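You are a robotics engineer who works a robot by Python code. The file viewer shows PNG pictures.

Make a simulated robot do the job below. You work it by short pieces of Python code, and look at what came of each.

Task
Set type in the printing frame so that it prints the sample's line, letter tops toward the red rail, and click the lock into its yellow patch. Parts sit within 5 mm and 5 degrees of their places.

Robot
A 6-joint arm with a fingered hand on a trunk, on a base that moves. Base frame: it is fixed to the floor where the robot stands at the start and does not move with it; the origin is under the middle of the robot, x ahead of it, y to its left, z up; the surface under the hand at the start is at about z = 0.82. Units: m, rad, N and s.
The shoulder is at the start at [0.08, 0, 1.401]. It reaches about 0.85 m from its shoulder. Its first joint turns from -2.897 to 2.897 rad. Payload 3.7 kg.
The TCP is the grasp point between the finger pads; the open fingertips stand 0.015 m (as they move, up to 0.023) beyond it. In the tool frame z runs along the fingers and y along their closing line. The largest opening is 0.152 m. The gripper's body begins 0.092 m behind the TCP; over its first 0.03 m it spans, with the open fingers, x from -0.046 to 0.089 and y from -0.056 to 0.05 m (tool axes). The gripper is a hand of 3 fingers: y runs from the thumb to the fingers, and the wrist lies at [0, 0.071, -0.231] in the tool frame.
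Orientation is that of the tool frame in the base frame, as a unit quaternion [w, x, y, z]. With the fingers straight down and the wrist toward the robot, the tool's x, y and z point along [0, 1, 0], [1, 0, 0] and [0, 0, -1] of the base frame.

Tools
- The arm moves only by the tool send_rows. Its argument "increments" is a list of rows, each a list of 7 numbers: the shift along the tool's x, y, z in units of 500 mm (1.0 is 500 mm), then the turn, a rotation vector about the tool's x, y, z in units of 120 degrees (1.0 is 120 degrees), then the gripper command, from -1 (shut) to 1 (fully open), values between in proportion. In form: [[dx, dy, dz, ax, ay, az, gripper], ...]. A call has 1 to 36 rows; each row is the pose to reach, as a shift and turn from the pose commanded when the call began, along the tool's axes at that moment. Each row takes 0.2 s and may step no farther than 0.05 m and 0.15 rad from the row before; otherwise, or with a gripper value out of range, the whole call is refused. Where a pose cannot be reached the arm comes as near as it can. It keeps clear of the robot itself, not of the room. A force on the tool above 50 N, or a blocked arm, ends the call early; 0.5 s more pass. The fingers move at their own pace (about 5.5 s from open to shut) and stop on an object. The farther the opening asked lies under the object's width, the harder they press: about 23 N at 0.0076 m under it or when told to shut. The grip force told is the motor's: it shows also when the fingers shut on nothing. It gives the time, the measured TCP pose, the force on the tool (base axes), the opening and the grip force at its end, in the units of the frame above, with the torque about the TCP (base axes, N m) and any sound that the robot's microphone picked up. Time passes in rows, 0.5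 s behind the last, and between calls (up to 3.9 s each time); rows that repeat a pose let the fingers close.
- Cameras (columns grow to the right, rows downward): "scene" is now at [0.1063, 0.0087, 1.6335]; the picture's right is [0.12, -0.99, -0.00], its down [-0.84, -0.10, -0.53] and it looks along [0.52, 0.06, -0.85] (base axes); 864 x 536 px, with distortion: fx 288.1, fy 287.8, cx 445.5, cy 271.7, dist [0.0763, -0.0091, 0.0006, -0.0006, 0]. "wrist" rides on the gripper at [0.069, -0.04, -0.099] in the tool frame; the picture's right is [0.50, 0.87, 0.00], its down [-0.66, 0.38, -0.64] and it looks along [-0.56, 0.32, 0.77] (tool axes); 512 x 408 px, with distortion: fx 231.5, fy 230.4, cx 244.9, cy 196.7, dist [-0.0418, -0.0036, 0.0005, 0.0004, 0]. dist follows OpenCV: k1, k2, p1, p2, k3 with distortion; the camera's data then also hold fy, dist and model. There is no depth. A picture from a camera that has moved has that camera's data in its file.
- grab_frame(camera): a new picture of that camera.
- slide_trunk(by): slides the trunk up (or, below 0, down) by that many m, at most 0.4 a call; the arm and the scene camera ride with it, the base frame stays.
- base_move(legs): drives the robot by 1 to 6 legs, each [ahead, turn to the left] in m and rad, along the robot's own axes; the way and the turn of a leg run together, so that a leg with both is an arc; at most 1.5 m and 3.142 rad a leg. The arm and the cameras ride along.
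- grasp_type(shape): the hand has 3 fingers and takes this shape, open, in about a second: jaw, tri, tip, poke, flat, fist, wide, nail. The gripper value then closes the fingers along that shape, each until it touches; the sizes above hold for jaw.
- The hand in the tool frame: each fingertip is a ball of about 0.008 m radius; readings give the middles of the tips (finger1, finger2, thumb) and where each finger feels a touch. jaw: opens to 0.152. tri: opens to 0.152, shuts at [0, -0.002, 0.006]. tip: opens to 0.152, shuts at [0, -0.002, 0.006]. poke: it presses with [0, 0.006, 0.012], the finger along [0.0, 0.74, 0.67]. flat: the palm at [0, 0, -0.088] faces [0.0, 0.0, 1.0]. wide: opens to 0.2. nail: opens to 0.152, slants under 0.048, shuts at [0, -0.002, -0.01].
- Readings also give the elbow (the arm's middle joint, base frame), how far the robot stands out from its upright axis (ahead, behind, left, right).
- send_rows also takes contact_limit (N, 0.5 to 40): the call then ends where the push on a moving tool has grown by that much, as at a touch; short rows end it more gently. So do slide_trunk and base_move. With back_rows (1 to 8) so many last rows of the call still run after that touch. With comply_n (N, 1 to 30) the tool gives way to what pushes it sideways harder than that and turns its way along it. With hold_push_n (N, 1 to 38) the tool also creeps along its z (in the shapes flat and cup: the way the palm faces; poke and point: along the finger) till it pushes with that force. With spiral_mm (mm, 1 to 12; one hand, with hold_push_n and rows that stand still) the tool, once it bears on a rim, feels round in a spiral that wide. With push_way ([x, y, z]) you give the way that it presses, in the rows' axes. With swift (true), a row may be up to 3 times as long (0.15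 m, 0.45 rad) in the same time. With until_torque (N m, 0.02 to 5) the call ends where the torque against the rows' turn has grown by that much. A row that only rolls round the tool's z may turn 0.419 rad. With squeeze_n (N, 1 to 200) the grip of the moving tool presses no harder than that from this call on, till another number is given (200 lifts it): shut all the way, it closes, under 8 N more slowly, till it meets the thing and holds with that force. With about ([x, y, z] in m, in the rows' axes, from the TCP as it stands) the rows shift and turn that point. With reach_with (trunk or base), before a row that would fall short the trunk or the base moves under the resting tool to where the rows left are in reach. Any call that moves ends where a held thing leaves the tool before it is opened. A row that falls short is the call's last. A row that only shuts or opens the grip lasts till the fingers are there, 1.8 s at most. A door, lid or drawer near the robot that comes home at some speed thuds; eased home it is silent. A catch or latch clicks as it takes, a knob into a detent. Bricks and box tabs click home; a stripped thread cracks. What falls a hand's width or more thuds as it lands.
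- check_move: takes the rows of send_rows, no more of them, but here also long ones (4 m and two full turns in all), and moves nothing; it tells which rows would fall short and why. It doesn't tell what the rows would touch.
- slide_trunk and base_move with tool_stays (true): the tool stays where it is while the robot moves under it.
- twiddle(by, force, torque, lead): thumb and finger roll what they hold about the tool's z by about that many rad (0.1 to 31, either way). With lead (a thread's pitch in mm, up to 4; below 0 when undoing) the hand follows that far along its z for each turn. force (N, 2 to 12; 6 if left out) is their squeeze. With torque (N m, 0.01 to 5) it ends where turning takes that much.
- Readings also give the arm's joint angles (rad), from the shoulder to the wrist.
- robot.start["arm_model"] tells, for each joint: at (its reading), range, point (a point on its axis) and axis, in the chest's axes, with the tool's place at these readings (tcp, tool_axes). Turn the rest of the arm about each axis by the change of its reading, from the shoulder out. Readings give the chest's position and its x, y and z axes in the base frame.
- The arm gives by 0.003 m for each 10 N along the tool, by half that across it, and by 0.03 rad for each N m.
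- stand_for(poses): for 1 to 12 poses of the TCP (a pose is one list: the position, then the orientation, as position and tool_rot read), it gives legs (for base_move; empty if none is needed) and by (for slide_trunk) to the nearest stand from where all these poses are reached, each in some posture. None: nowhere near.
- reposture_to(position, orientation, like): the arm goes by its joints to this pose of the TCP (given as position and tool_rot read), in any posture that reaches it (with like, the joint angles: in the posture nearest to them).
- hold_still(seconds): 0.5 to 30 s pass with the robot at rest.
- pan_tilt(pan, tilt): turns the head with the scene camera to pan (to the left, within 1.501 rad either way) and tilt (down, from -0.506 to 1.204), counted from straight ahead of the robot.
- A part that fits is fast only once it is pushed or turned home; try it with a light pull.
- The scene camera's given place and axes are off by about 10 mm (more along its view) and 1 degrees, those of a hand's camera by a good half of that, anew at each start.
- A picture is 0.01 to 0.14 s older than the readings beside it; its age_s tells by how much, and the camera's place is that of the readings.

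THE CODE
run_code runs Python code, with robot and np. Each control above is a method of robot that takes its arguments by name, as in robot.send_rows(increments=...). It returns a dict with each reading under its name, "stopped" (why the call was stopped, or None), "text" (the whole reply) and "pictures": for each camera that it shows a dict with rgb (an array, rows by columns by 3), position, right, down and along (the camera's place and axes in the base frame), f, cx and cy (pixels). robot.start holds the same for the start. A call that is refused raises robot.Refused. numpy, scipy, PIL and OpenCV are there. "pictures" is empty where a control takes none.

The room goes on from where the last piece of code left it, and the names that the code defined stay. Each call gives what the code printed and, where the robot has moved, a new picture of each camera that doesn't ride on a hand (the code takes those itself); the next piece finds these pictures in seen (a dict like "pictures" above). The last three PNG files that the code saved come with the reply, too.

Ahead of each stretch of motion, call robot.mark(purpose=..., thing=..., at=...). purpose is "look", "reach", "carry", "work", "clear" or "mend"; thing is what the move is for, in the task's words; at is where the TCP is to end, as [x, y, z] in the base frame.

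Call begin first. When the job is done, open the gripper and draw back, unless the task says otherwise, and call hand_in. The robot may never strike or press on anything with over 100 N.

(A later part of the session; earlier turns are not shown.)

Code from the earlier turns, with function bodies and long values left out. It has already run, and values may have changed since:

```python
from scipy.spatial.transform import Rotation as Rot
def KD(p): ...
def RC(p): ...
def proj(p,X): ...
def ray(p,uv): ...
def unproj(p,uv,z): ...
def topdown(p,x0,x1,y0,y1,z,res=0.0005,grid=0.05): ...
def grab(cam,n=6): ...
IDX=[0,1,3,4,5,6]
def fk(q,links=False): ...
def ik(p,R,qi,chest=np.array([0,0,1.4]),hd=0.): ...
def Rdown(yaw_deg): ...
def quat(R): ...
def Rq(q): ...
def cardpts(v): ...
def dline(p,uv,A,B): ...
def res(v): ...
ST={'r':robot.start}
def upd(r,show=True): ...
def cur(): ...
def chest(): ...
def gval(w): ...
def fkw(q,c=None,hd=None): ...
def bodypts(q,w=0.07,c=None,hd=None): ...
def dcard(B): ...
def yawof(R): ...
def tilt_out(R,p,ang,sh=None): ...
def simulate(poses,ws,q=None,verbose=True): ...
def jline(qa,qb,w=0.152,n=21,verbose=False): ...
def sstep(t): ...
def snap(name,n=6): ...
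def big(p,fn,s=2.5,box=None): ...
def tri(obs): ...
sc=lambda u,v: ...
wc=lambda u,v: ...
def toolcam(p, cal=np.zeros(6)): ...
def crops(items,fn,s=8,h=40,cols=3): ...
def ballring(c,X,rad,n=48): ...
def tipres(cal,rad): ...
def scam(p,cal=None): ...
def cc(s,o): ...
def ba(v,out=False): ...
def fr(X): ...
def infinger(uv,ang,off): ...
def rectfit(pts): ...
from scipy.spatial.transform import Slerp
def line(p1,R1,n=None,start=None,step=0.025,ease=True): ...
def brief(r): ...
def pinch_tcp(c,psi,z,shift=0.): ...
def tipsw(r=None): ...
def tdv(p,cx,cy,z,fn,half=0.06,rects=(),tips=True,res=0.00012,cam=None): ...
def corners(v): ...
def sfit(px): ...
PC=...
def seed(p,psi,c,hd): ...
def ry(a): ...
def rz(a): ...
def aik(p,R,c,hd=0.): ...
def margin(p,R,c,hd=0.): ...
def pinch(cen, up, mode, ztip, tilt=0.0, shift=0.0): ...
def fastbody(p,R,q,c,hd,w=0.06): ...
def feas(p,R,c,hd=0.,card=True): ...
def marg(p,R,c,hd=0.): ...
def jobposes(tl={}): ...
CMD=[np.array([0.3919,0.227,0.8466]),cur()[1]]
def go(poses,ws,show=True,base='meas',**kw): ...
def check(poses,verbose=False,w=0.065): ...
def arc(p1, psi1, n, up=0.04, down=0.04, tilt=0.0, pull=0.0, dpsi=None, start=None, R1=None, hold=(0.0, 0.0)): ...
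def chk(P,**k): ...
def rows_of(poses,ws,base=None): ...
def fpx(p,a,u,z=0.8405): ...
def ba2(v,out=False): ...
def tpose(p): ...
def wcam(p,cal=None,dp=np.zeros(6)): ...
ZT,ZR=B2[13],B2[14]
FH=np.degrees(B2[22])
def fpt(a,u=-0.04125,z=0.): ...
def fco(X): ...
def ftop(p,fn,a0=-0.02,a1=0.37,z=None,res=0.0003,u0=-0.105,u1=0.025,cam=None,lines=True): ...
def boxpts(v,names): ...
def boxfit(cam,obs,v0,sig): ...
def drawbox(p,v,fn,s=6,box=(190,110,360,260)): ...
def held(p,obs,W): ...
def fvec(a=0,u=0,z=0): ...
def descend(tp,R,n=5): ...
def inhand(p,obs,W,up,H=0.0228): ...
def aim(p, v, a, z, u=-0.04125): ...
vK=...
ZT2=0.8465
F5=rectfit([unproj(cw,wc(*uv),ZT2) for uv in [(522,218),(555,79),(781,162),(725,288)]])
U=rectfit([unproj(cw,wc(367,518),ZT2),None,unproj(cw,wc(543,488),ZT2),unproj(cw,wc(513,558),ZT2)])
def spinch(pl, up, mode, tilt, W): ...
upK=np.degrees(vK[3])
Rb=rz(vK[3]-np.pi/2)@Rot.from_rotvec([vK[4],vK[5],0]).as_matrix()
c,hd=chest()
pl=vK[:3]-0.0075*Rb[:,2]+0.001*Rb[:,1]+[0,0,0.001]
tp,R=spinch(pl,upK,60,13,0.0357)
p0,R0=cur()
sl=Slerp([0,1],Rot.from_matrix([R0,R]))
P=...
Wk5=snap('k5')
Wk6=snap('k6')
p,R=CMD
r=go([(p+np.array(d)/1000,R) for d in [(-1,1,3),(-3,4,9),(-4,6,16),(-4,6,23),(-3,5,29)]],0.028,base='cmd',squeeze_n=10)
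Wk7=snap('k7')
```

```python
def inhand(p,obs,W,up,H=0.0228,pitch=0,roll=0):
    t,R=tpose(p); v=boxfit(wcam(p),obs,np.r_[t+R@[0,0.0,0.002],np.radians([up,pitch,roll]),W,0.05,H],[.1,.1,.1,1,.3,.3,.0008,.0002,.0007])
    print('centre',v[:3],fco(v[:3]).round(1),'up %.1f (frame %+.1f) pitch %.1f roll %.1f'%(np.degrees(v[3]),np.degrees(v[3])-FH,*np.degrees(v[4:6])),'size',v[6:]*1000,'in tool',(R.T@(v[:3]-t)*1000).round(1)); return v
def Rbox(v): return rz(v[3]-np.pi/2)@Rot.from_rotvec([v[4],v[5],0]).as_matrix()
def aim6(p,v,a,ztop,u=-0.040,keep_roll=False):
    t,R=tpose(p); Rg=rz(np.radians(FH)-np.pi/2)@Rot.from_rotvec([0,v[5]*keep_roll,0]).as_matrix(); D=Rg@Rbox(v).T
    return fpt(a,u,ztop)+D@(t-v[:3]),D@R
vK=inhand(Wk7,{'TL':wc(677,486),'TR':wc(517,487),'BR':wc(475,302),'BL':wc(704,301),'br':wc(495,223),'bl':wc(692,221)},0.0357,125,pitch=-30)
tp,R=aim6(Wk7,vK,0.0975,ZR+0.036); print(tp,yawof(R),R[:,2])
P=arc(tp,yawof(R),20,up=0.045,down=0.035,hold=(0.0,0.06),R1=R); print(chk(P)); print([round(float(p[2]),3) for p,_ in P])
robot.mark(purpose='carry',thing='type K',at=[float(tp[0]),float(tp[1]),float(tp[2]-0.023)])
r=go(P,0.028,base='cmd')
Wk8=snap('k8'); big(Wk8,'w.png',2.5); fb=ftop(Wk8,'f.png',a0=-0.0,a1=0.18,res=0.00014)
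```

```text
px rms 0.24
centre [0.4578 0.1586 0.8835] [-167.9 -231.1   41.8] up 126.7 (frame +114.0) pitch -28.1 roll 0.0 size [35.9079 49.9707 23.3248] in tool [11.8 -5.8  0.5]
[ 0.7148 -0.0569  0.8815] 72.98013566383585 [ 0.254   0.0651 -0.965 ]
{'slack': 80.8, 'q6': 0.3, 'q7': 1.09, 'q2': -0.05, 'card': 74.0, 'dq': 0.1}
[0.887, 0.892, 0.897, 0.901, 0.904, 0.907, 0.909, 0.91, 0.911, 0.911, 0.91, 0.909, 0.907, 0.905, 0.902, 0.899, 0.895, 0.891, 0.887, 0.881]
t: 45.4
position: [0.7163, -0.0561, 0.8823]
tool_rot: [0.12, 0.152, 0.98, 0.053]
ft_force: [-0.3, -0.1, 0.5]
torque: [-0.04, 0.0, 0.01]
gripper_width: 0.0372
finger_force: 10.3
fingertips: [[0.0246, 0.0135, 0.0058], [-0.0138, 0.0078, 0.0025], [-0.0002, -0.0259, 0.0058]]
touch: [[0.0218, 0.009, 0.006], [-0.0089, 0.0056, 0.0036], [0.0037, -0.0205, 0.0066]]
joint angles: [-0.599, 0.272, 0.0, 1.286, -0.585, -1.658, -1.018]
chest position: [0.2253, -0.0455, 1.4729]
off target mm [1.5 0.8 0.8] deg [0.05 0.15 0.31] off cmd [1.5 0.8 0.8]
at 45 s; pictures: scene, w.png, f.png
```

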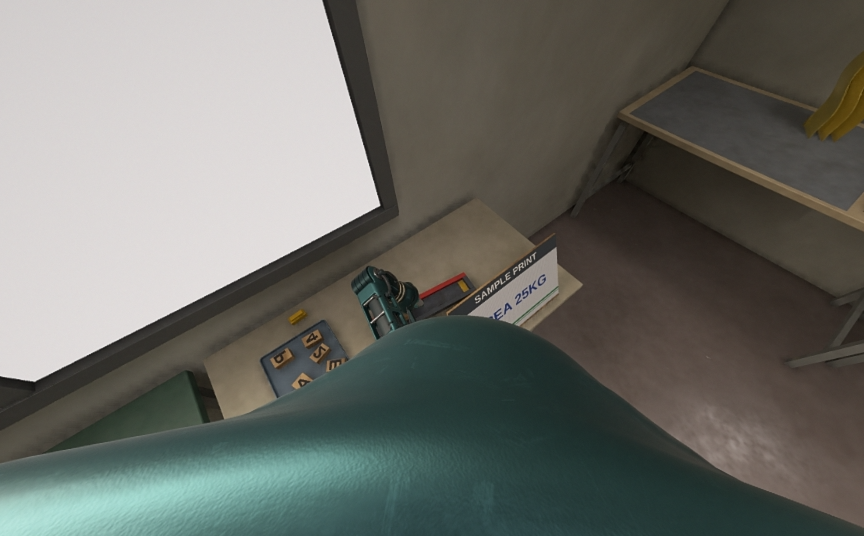

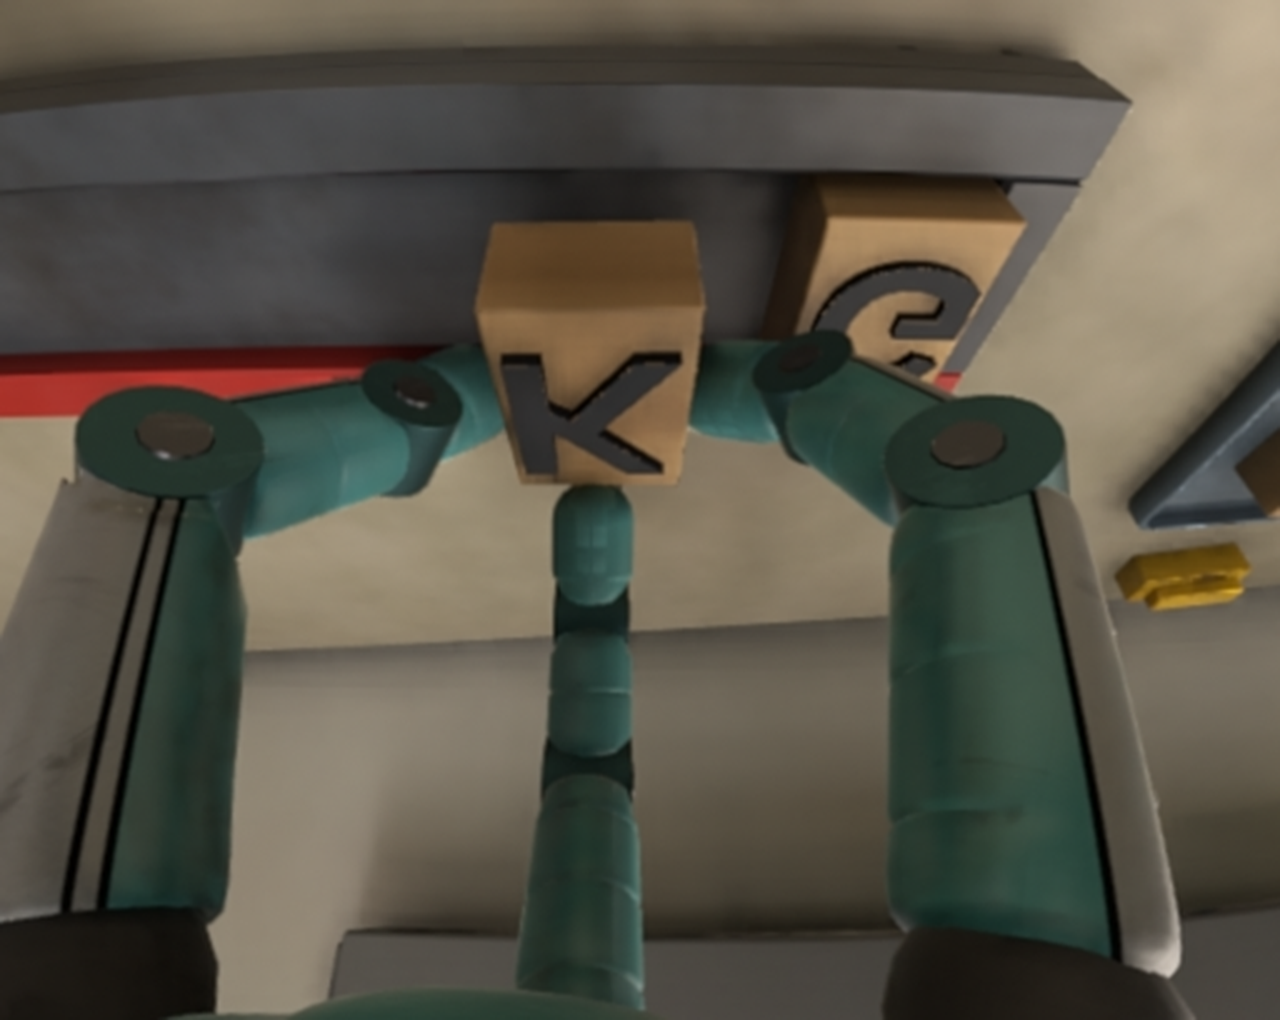

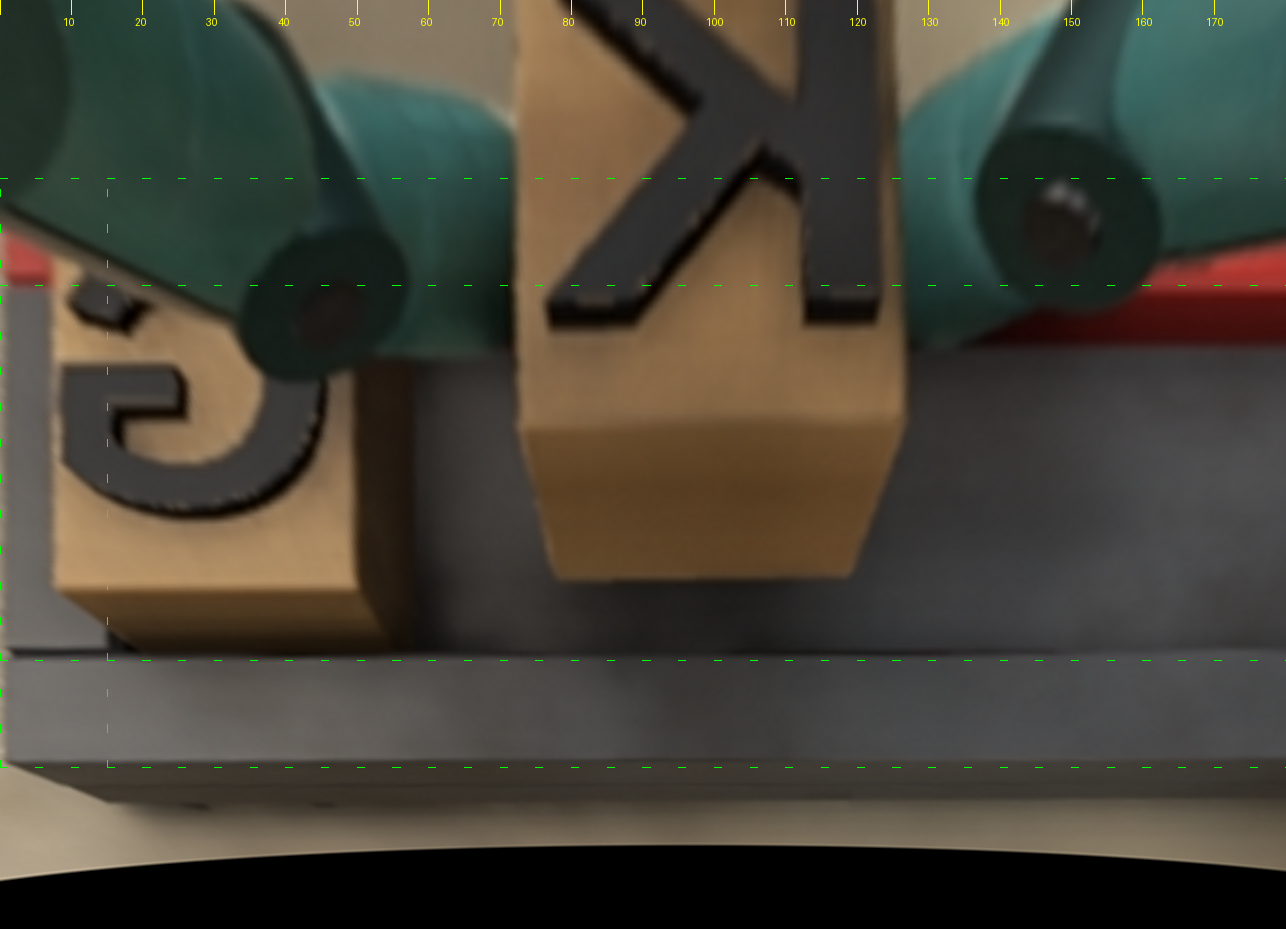

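```python
vK=inhand(Wk8,{'TL':wc(677,484),'TR':wc(520,485),'BR':wc(475,307),'BL':wc(706,305),'br':wc(494,224),'bl':wc(693,221)},0.0357,FH)
vG=boxfit(wcam(Wk8),{'BR':wc(827,213),'BL':wc(1026,222)},np.r_[fpt(0.0347,-0.040,ZR+0.0125),np.radians(FH),0,0,0.0375,0.05,0.023],[.01,.01,.0001,.1,1e-4,1e-4,.002,1e-5,1e-5]); print('G',fco(vG[:3]),np.degrees(vG[3])-FH,vG[6])
print(fco(boxpts(vK,['tl','tr','br','bl'])).round(1)); print(fco(tipsw()).round(1)); print(tpose(Wk8)[0]-cur()[0])
```

```text
px rms 0.21
centre [ 0.7036 -0.0582  0.8791] [ 97.4 -38.6  37.5] up 13.1 (frame +0.5) pitch -2.1 roll -0.1 size [35.7326 49.9918 22.9808] in tool [11.9 -5.6  0.1]
px rms 0.01
G [ 36.6397 -39.656   12.5003] -0.9161108047640791 0.03796330115931118
[[ 79.4 -14.6  13.5]
 [115.1 -14.3  13.6]
 [115.5 -64.3  15.5]
 [ 79.8 -64.6  15.4]]
[[ 74.  -38.2  31.6]
 [ 98.4  -9.8  42.4]
 [120.5 -36.7  31.5]]
[-0.0001 -0.0005  0.0003]
at 45 s; pictures: none, as the robot has not moved
```

```python
tp,R=aim6(Wk8,vK,0.0975,ZR+0.0122,u=-0.0402)
r=go(descend(tp,R,7),0.028,contact_limit=5)
Wk9=snap('k9'); big(Wk9,'w0.png',2)
dz=cur()[0][2]-tp[2]; print('left to go',dz)
if dz<0.003:
    robot.mark(purpose='clear',thing='type K',at=[float(x) for x in cur()[0]+[0,0,0.03]])
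    r=go([tuple(CMD)],0.054,base='cmd')
    Wk10=snap('k10'); big(Wk10,'w.png',2); fb=ftop(Wk10,'f.png',a0=-0.0,a1=0.18,res=0.00014,z=ZR+0.013)
```

```text
t: 47.3
position: [0.7135, -0.0575, 0.8597]
tool_rot: [0.136, 0.156, 0.976, 0.061]
ft_force: [0.5, -0.4, 1.8]
torque: [0.06, 0.05, 0.04]
gripper_width: 0.0375
finger_force: 9.5
fingertips: [[0.0234, 0.0145, 0.0066], [-0.0138, 0.0078, 0.0025], [-0.0002, -0.0259, 0.0058]]
touch: [[0.0212, 0.0089, 0.0054], [-0.0088, 0.0052, 0.0051], [0.0041, -0.0225, 0.0061]]
joint angles: [-0.593, 0.258, 0.0, 1.21, -0.576, -1.553, -0.944]
chest position: [0.225, -0.046, 1.4729]
off target mm [-1.  -0.3  1.9] deg [ 0.1   0.08 -0.03] off cmd [0.5 0.5 2.7]
left to go 0.0019089165155030674
t: 48.8
position: [0.7151, -0.0596, 0.8595]
tool_rot: [0.134, 0.156, 0.977, 0.062]
ft_force: [2.7, -5.7, 4.3]
mean force: [1.72, -2.74, 2.66]
torque: [0.16, 0.15, 0.14]
gripper_width: 0.0545
finger_force: 0.0
fingertips: [[0.0297, 0.0176, 0.0055], [-0.0292, 0.0175, 0.0059], [-0.0003, -0.0353, 0.0061]]
touch: [[0.048, 0.0301, -0.0049], -, -]
joint angles: [-0.588, 0.258, 0.0, 1.215, -0.576, -1.555, -0.953]
chest position: [0.2238, -0.0478, 1.4744]
off target mm [ 2.1 -1.6  2.5] deg [0.29 0.45 0.33] off cmd [ 2.1 -1.6  2.5]
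at 49 s; pictures: scene, w0.png, w.png, f.png
```

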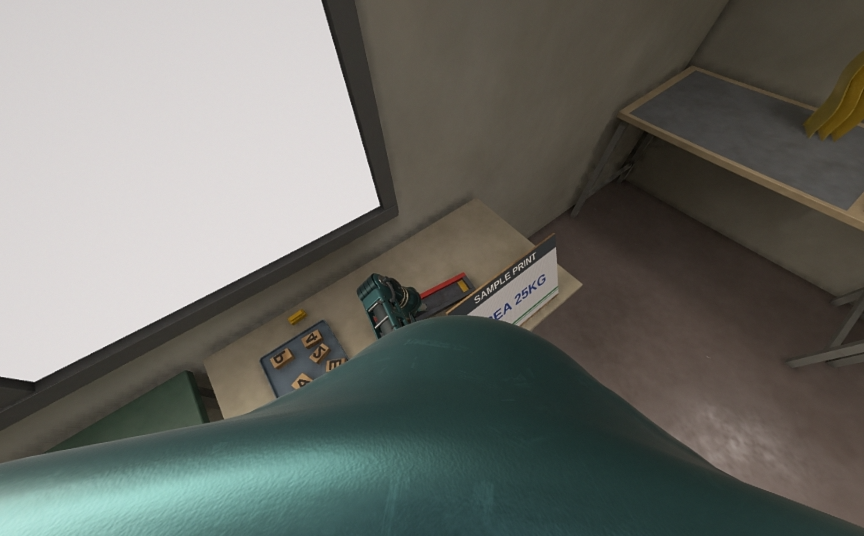

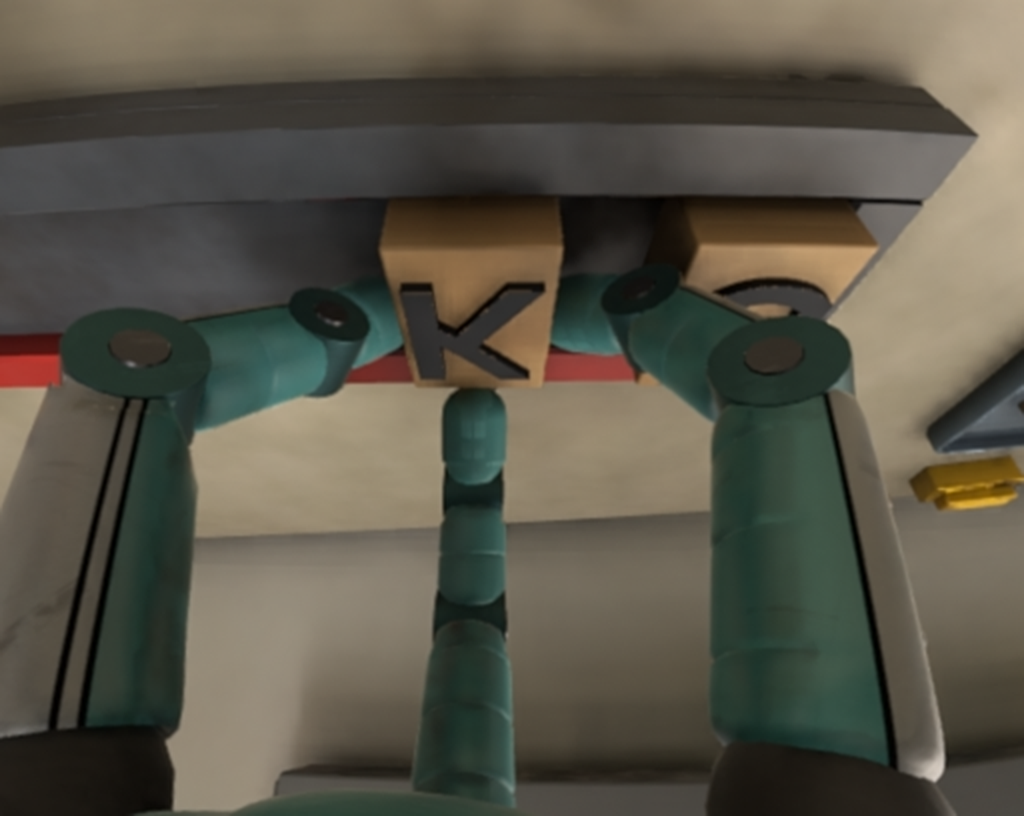

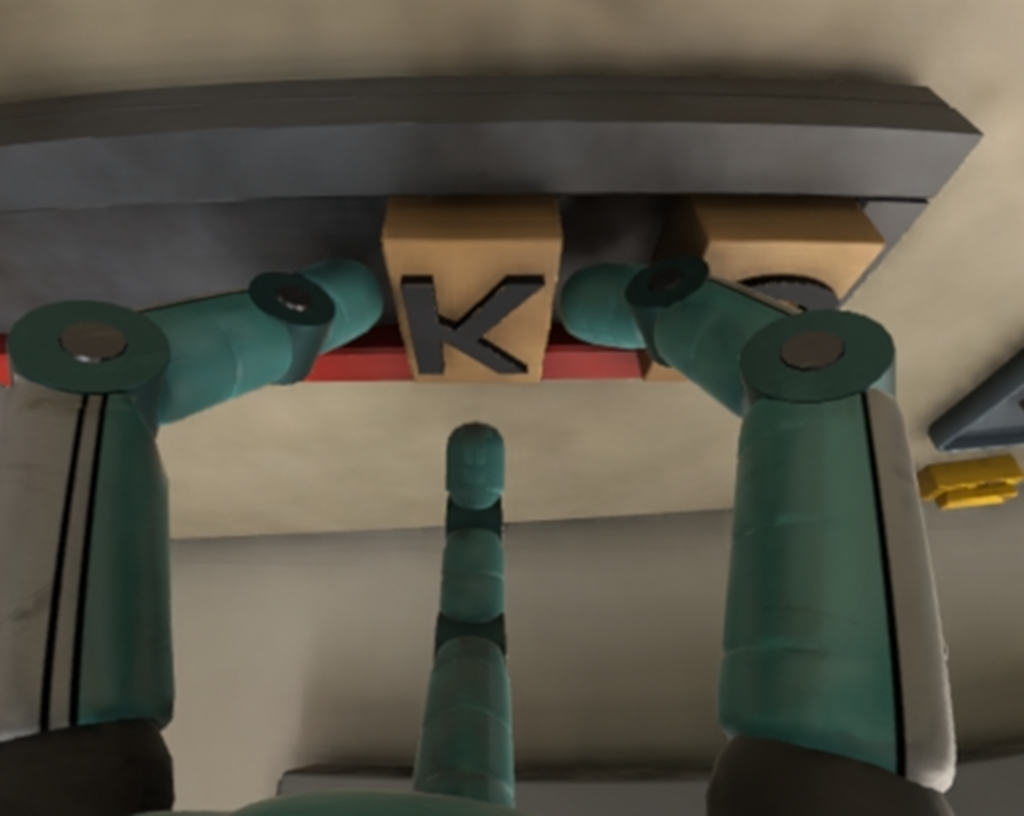

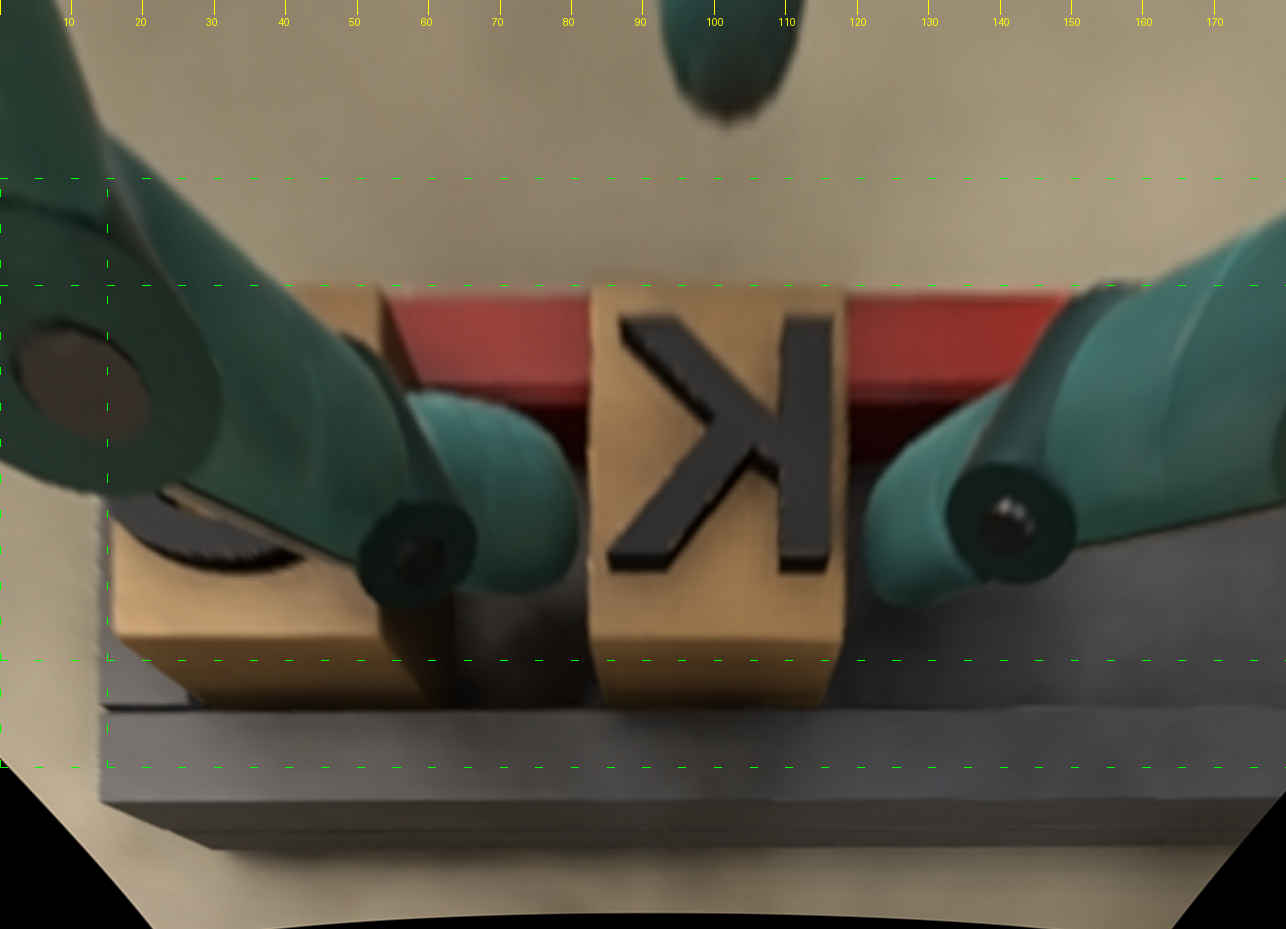

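```python
def hover_to(v,name,n=18,shift=0.,w=0.067,tilt=0.,mode=90,z=0.866,w0=None,**kw):
    tp,R=pinch(v,v[2],mode,z,tilt,shift)
    robot.mark(purpose='reach',thing=name,at=[float(tp[0]),float(tp[1]),float(tp[2]-z+0.842)])
    a=dict(up=0.065,down=0.035,hold=(0.12,0.06)); a.update(kw)
    P=arc(tp,yawof(R),n,R1=R,**a); m=chk(P); print(m,'top',round(float(max(p[2] for p,_ in P)),3))
    assert m['card']>20
    w0=ST['r']['gripper_width'] if w0 is None else w0
    return go(P,[w0]*3+[w]*(n-3),base='cmd')
PC['5']=F5; PC['U']=U
tp,R=pinch(F5,F5[2],90,0.866,0,0.003)
for tl in (0,8,14): print(chk(arc(tp,yawof(R),17,up=0.065,down=0.03,hold=(0.12,0.06),tilt=tl)))
r=hover_to(F5,'type 5',17,shift=0.003,w0=0.054,down=0.03)
Wa=snap('5a'); big(Wa,'w.png',2); back=tdv(Wa,F5[0],F5[1],ZT2,'td.png',rects=[F5],half=0.07,res=0.00014)
```

```text
{'slack': 75.3, 'q6': 0.02, 'q7': 1.82, 'q2': -0.03, 'card': 79.0, 'dq': 0.08}
{'slack': 75.3, 'q6': 0.02, 'q7': 1.89, 'q2': -0.09, 'card': 79.0, 'dq': 0.08}
{'slack': 75.3, 'q6': 0.02, 'q7': 1.89, 'q2': -0.14, 'card': 79.0, 'dq': 0.09}
{'slack': 75.3, 'q6': 0.02, 'q7': 1.82, 'q2': -0.03, 'card': 79.0, 'dq': 0.08} top 0.9
t: 52.5
position: [0.4925, 0.0882, 0.8732]
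tool_rot: [-0.001, -0.163, 0.987, -0.001]
ft_force: [-0.3, -0.2, -0.2]
torque: [0.01, 0.01, -0.01]
gripper_width: 0.0673
finger_force: 0.1
fingertips: [[0.036, 0.0204, 0.0057], [-0.036, 0.0212, 0.006], [0.0, -0.0421, 0.0058]]
joint angles: [-1.342, -0.026, 0.0, 1.627, -0.609, -1.972, -1.1]
chest position: [0.2261, -0.046, 1.4725]
off target mm [1.6 1.3 0.4] deg [-0.13  0.09 -0.02] off cmd [1.6 1.3 0.4]
at 53 s; pictures: scene, w.png, td.png
```

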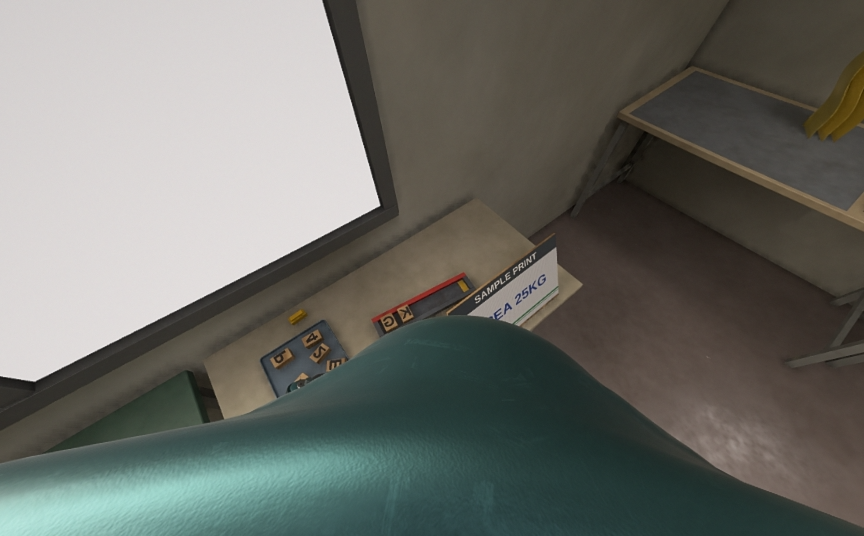

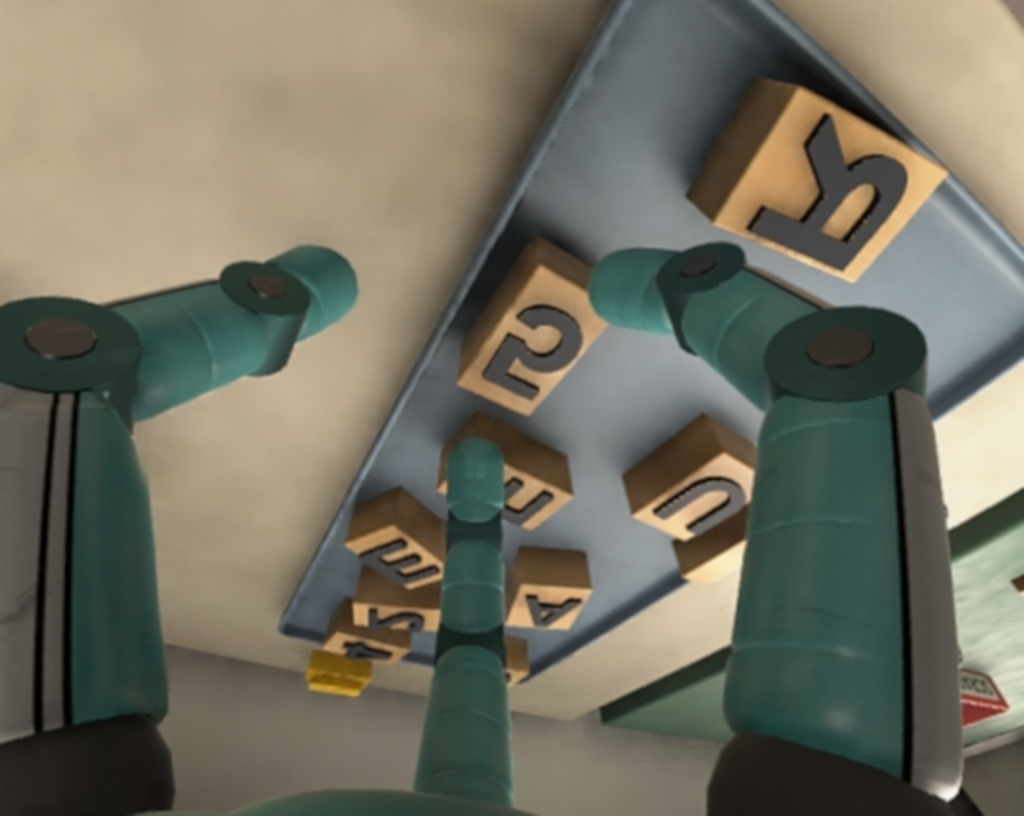

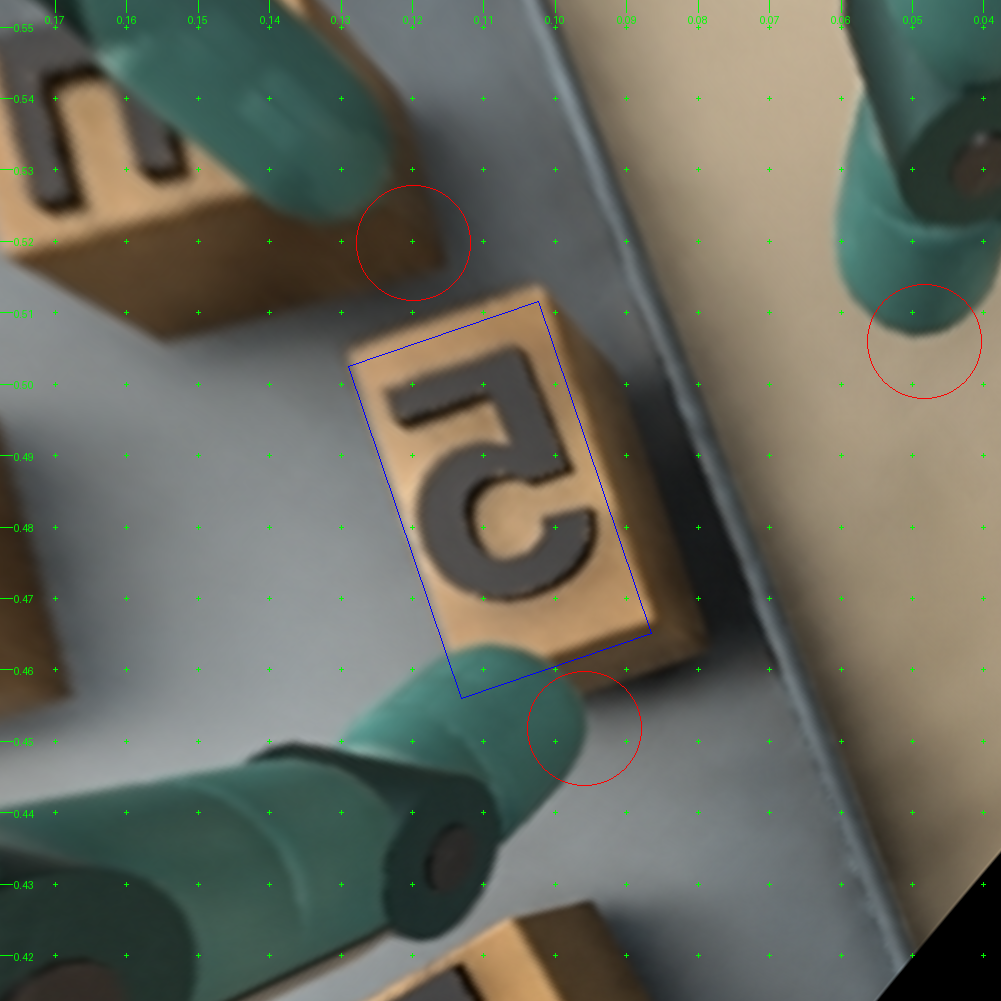

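```python
ZT2=0.8475; w2=cc(2,(0,0)); cw=wcam(Wa)
F5=rectfit([unproj(cw,w2(527,417),ZT2),unproj(cw,w2(457,381),ZT2),unproj(cw,w2(541,267),ZT2),None]); print(F5)
PC['R']=rectfit([unproj(cw,w2(*uv),ZT2) for uv in [(948,174),(852,283),(712,221),(803,87)]]); print('R',PC['R'])
def take(v,name,shift=0.,w=0.067,wc_=0.051,tilt=0.,mode=90,ztip=0.8415,bias=0.):
    tp,R=pinch(v,v[2],mode,ztip,tilt,shift); tp=tp+bias*np.array([np.cos(np.radians(v[2])),np.sin(np.radians(v[2])),0])
    r=go(descend(tp,R),w,contact_limit=4)
    if not r['stopped']: r=go([tuple(CMD)],wc_,squeeze_n=10,base='cmd')
    return snap(name)
Wb=take(F5,'5b',shift=0.003,bias=-0.001)
big(Wb,'w.png',2.5); back=tdv(Wb,F5[0],F5[1],ZT2,'td.png',rects=[F5,PC['F']],half=0.07,res=0.00014)
```

```text
[ 0.4857  0.1076 16.9054  0.029   0.0478]
R [  0.3988   0.1186 118.9084   0.033    0.0488]
t: 53.9
position: [0.4898, 0.0849, 0.8482]
tool_rot: [-0.002, -0.149, 0.989, 0.0]
ft_force: [1.1, -0.2, 0.0]
torque: [-0.01, 0.03, 0.0]
gripper_width: 0.0673
finger_force: 0.1
fingertips: [[0.036, 0.0204, 0.0057], [-0.036, 0.0212, 0.006], [0.0, -0.0421, 0.0058]]
joint angles: [-1.337, -0.017, 0.0, 1.518, -0.578, -1.906, -1.018]
chest position: [0.2262, -0.0458, 1.4725]
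off target mm [-1.3 -1.4 -0.1] deg [-0.03  0.23  0.23] off cmd [ 0.3 -0.2  0.3]
t: 55.2
position: [0.4897, 0.0847, 0.8483]
tool_rot: [-0.002, -0.149, 0.989, 0.0]
ft_force: [0.3, -0.3, -0.6]
mean force: [-0.22, 0.15, -0.18]
torque: [0.02, 0.04, -0.02]
gripper_width: 0.0529
finger_force: 0.1
fingertips: [[0.0307, 0.0178, 0.0066], [-0.0319, 0.0179, 0.0046], [0.0004, -0.0258, 0.003]]
touch: [[0.025, 0.0181, 0.0062], [-0.0247, 0.0175, 0.0052], -]
joint angles: [-1.337, -0.017, 0.0, 1.52, -0.578, -1.908, -1.018]
chest position: [0.2262, -0.0458, 1.4725]
off target mm [ 0.2 -0.4  0.4] deg [-0.17  0.32  0.21] off cmd [ 0.2 -0.4  0.4]
at 55 s; pictures: scene, w.png, td.png
```

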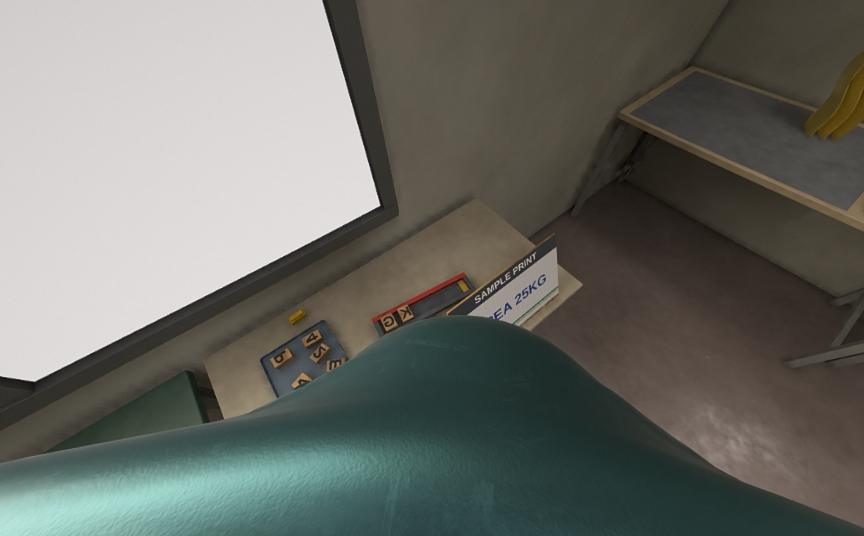

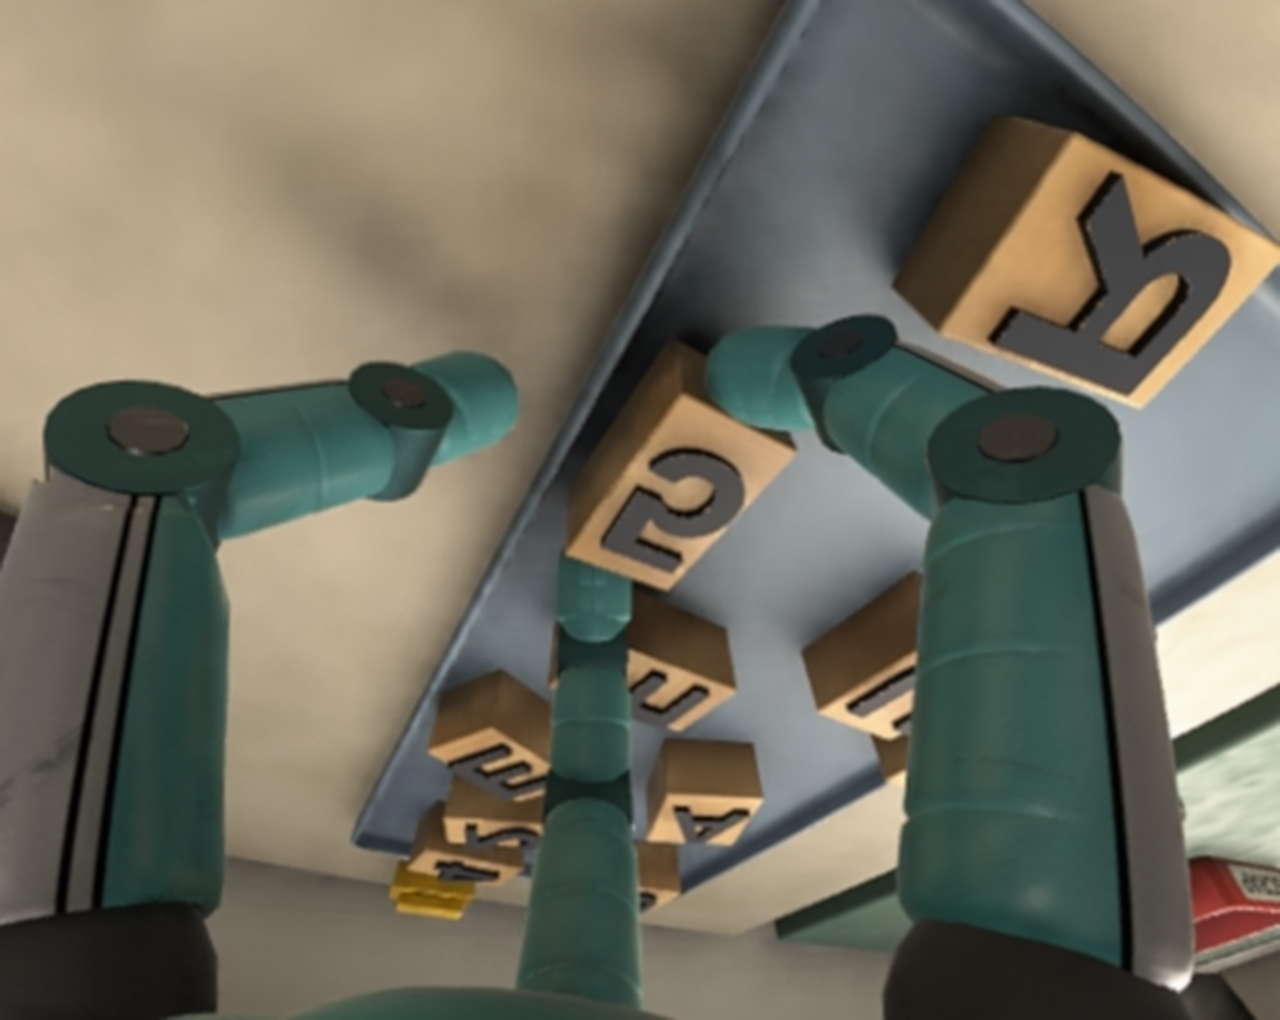

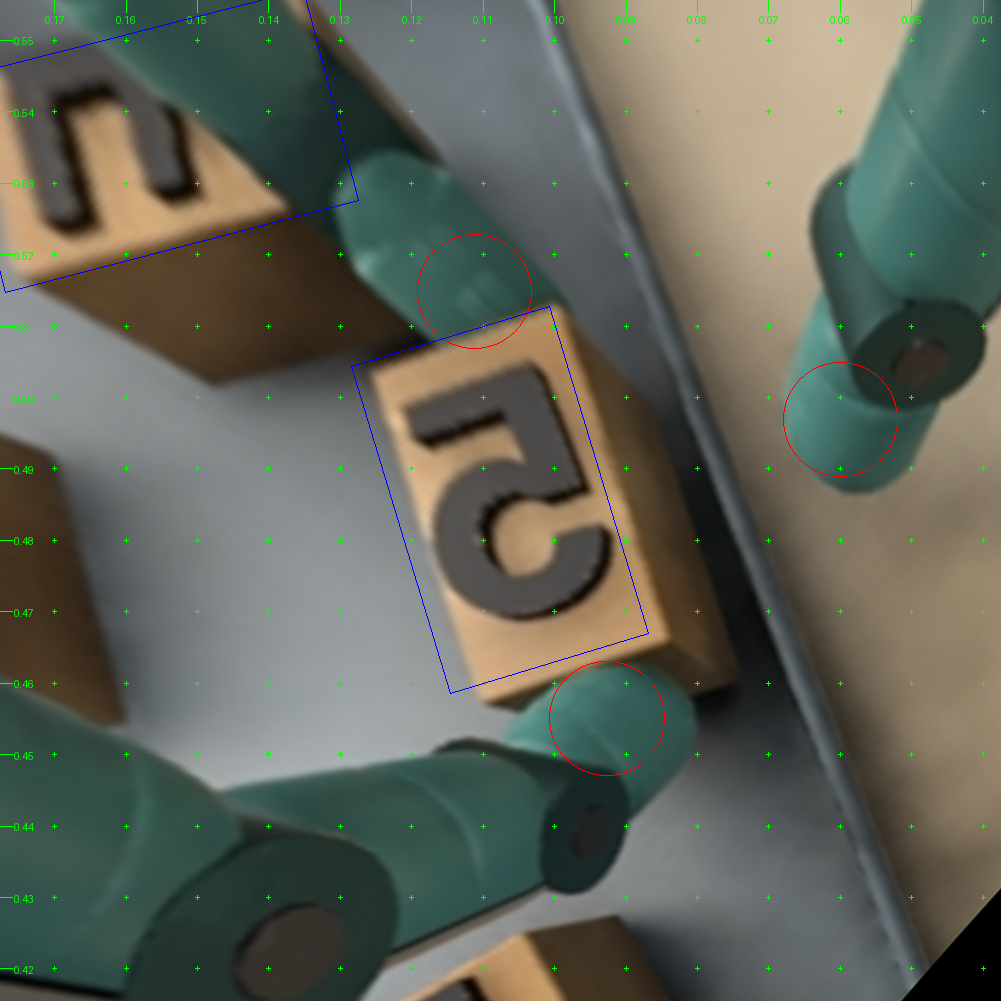

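```python
def aimlevel(p,v,a,z,u=-0.0402):
    t,R=tpose(p); d=np.radians(FH)-v[3]; off=rz(d)@(t-v[:3]); return np.r_[(fpt(a,u)+off)[:2],z],Rdown(yawof(R)+np.degrees(d))
def carry(tp,R,name,w,n=20,opts=None,**kw):
    a=dict(up=0.075,down=0.03,hold=(0.12,0.06)); a.update(kw); best=None
    for tl in (0,4,8,12,16):
        P=arc(tp,yawof(R),n,R1=R,tilt=tl,**a); m=chk(P)
        if m['q6']>=0.02 and m['slack']>4 and m['card']>25: best=P; break
    print(tl,m,[round(float(p[2]),3) for p,_ in P]); assert best
    robot.mark(purpose='carry',thing=name,at=[float(tp[0]),float(tp[1]),float(tp[2]-0.021)])
    return go(best,w,base='cmd')
v5=inhand(Wb,{'TL':wc(665,590),'TR':wc(564,553),'BR':wc(686,393),'BL':wc(795,449),'br':wc(674,341),'tr':wc(566,491)},0.0283,18)
tp,R=aimlevel(Wb,v5,0.138,0.881)
r=carry(tp,R,'type 5',0.051,n=18)
Wc=snap('5c'); big(Wc,'w.png',2.5); fb=ftop(Wc,'f.png',a0=0.04,a1=0.22,res=0.00014)
```

```text
px rms 0.41
centre [0.4859 0.1065 0.845 ] [-110.9 -215.     3.3] up 16.9 (frame +4.3) pitch 1.1 roll -2.5 size [28.1931 50.0038 22.7966] in tool [-1.9 22.   3. ]
0 {'slack': 68.7, 'q6': 0.02, 'q7': 1.32, 'q2': -0.04, 'card': 28.0, 'dq': 0.08} [0.86, 0.87, 0.878, 0.886, 0.892, 0.896, 0.9, 0.902, 0.904, 0.904, 0.904, 0.902, 0.9, 0.898, 0.894, 0.89, 0.886, 0.881]
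t: 59.3
position: [0.7154, -0.119, 0.8825]
tool_rot: [-0.001, -0.113, 0.994, 0.001]
ft_force: [-0.1, 0.0, -0.8]
torque: [-0.01, -0.02, -0.01]
gripper_width: 0.0512
finger_force: 0.1
fingertips: [[0.0305, 0.0178, 0.0064], [-0.0302, 0.0187, 0.0066], [0.0004, -0.0351, 0.0048]]
touch: [[0.0251, 0.0176, 0.0073], [-0.0244, 0.0176, 0.0072], -]
joint angles: [-0.476, 0.328, 0.0, 1.192, -0.695, -1.435, -1.662]
chest position: [0.2261, -0.0458, 1.4725]
off target mm [1.4 1.  1.5] deg [0.1  0.13 0.23] off cmd [1.4 1.  1.5]
at 59 s; pictures: scene, w.png, f.png
```

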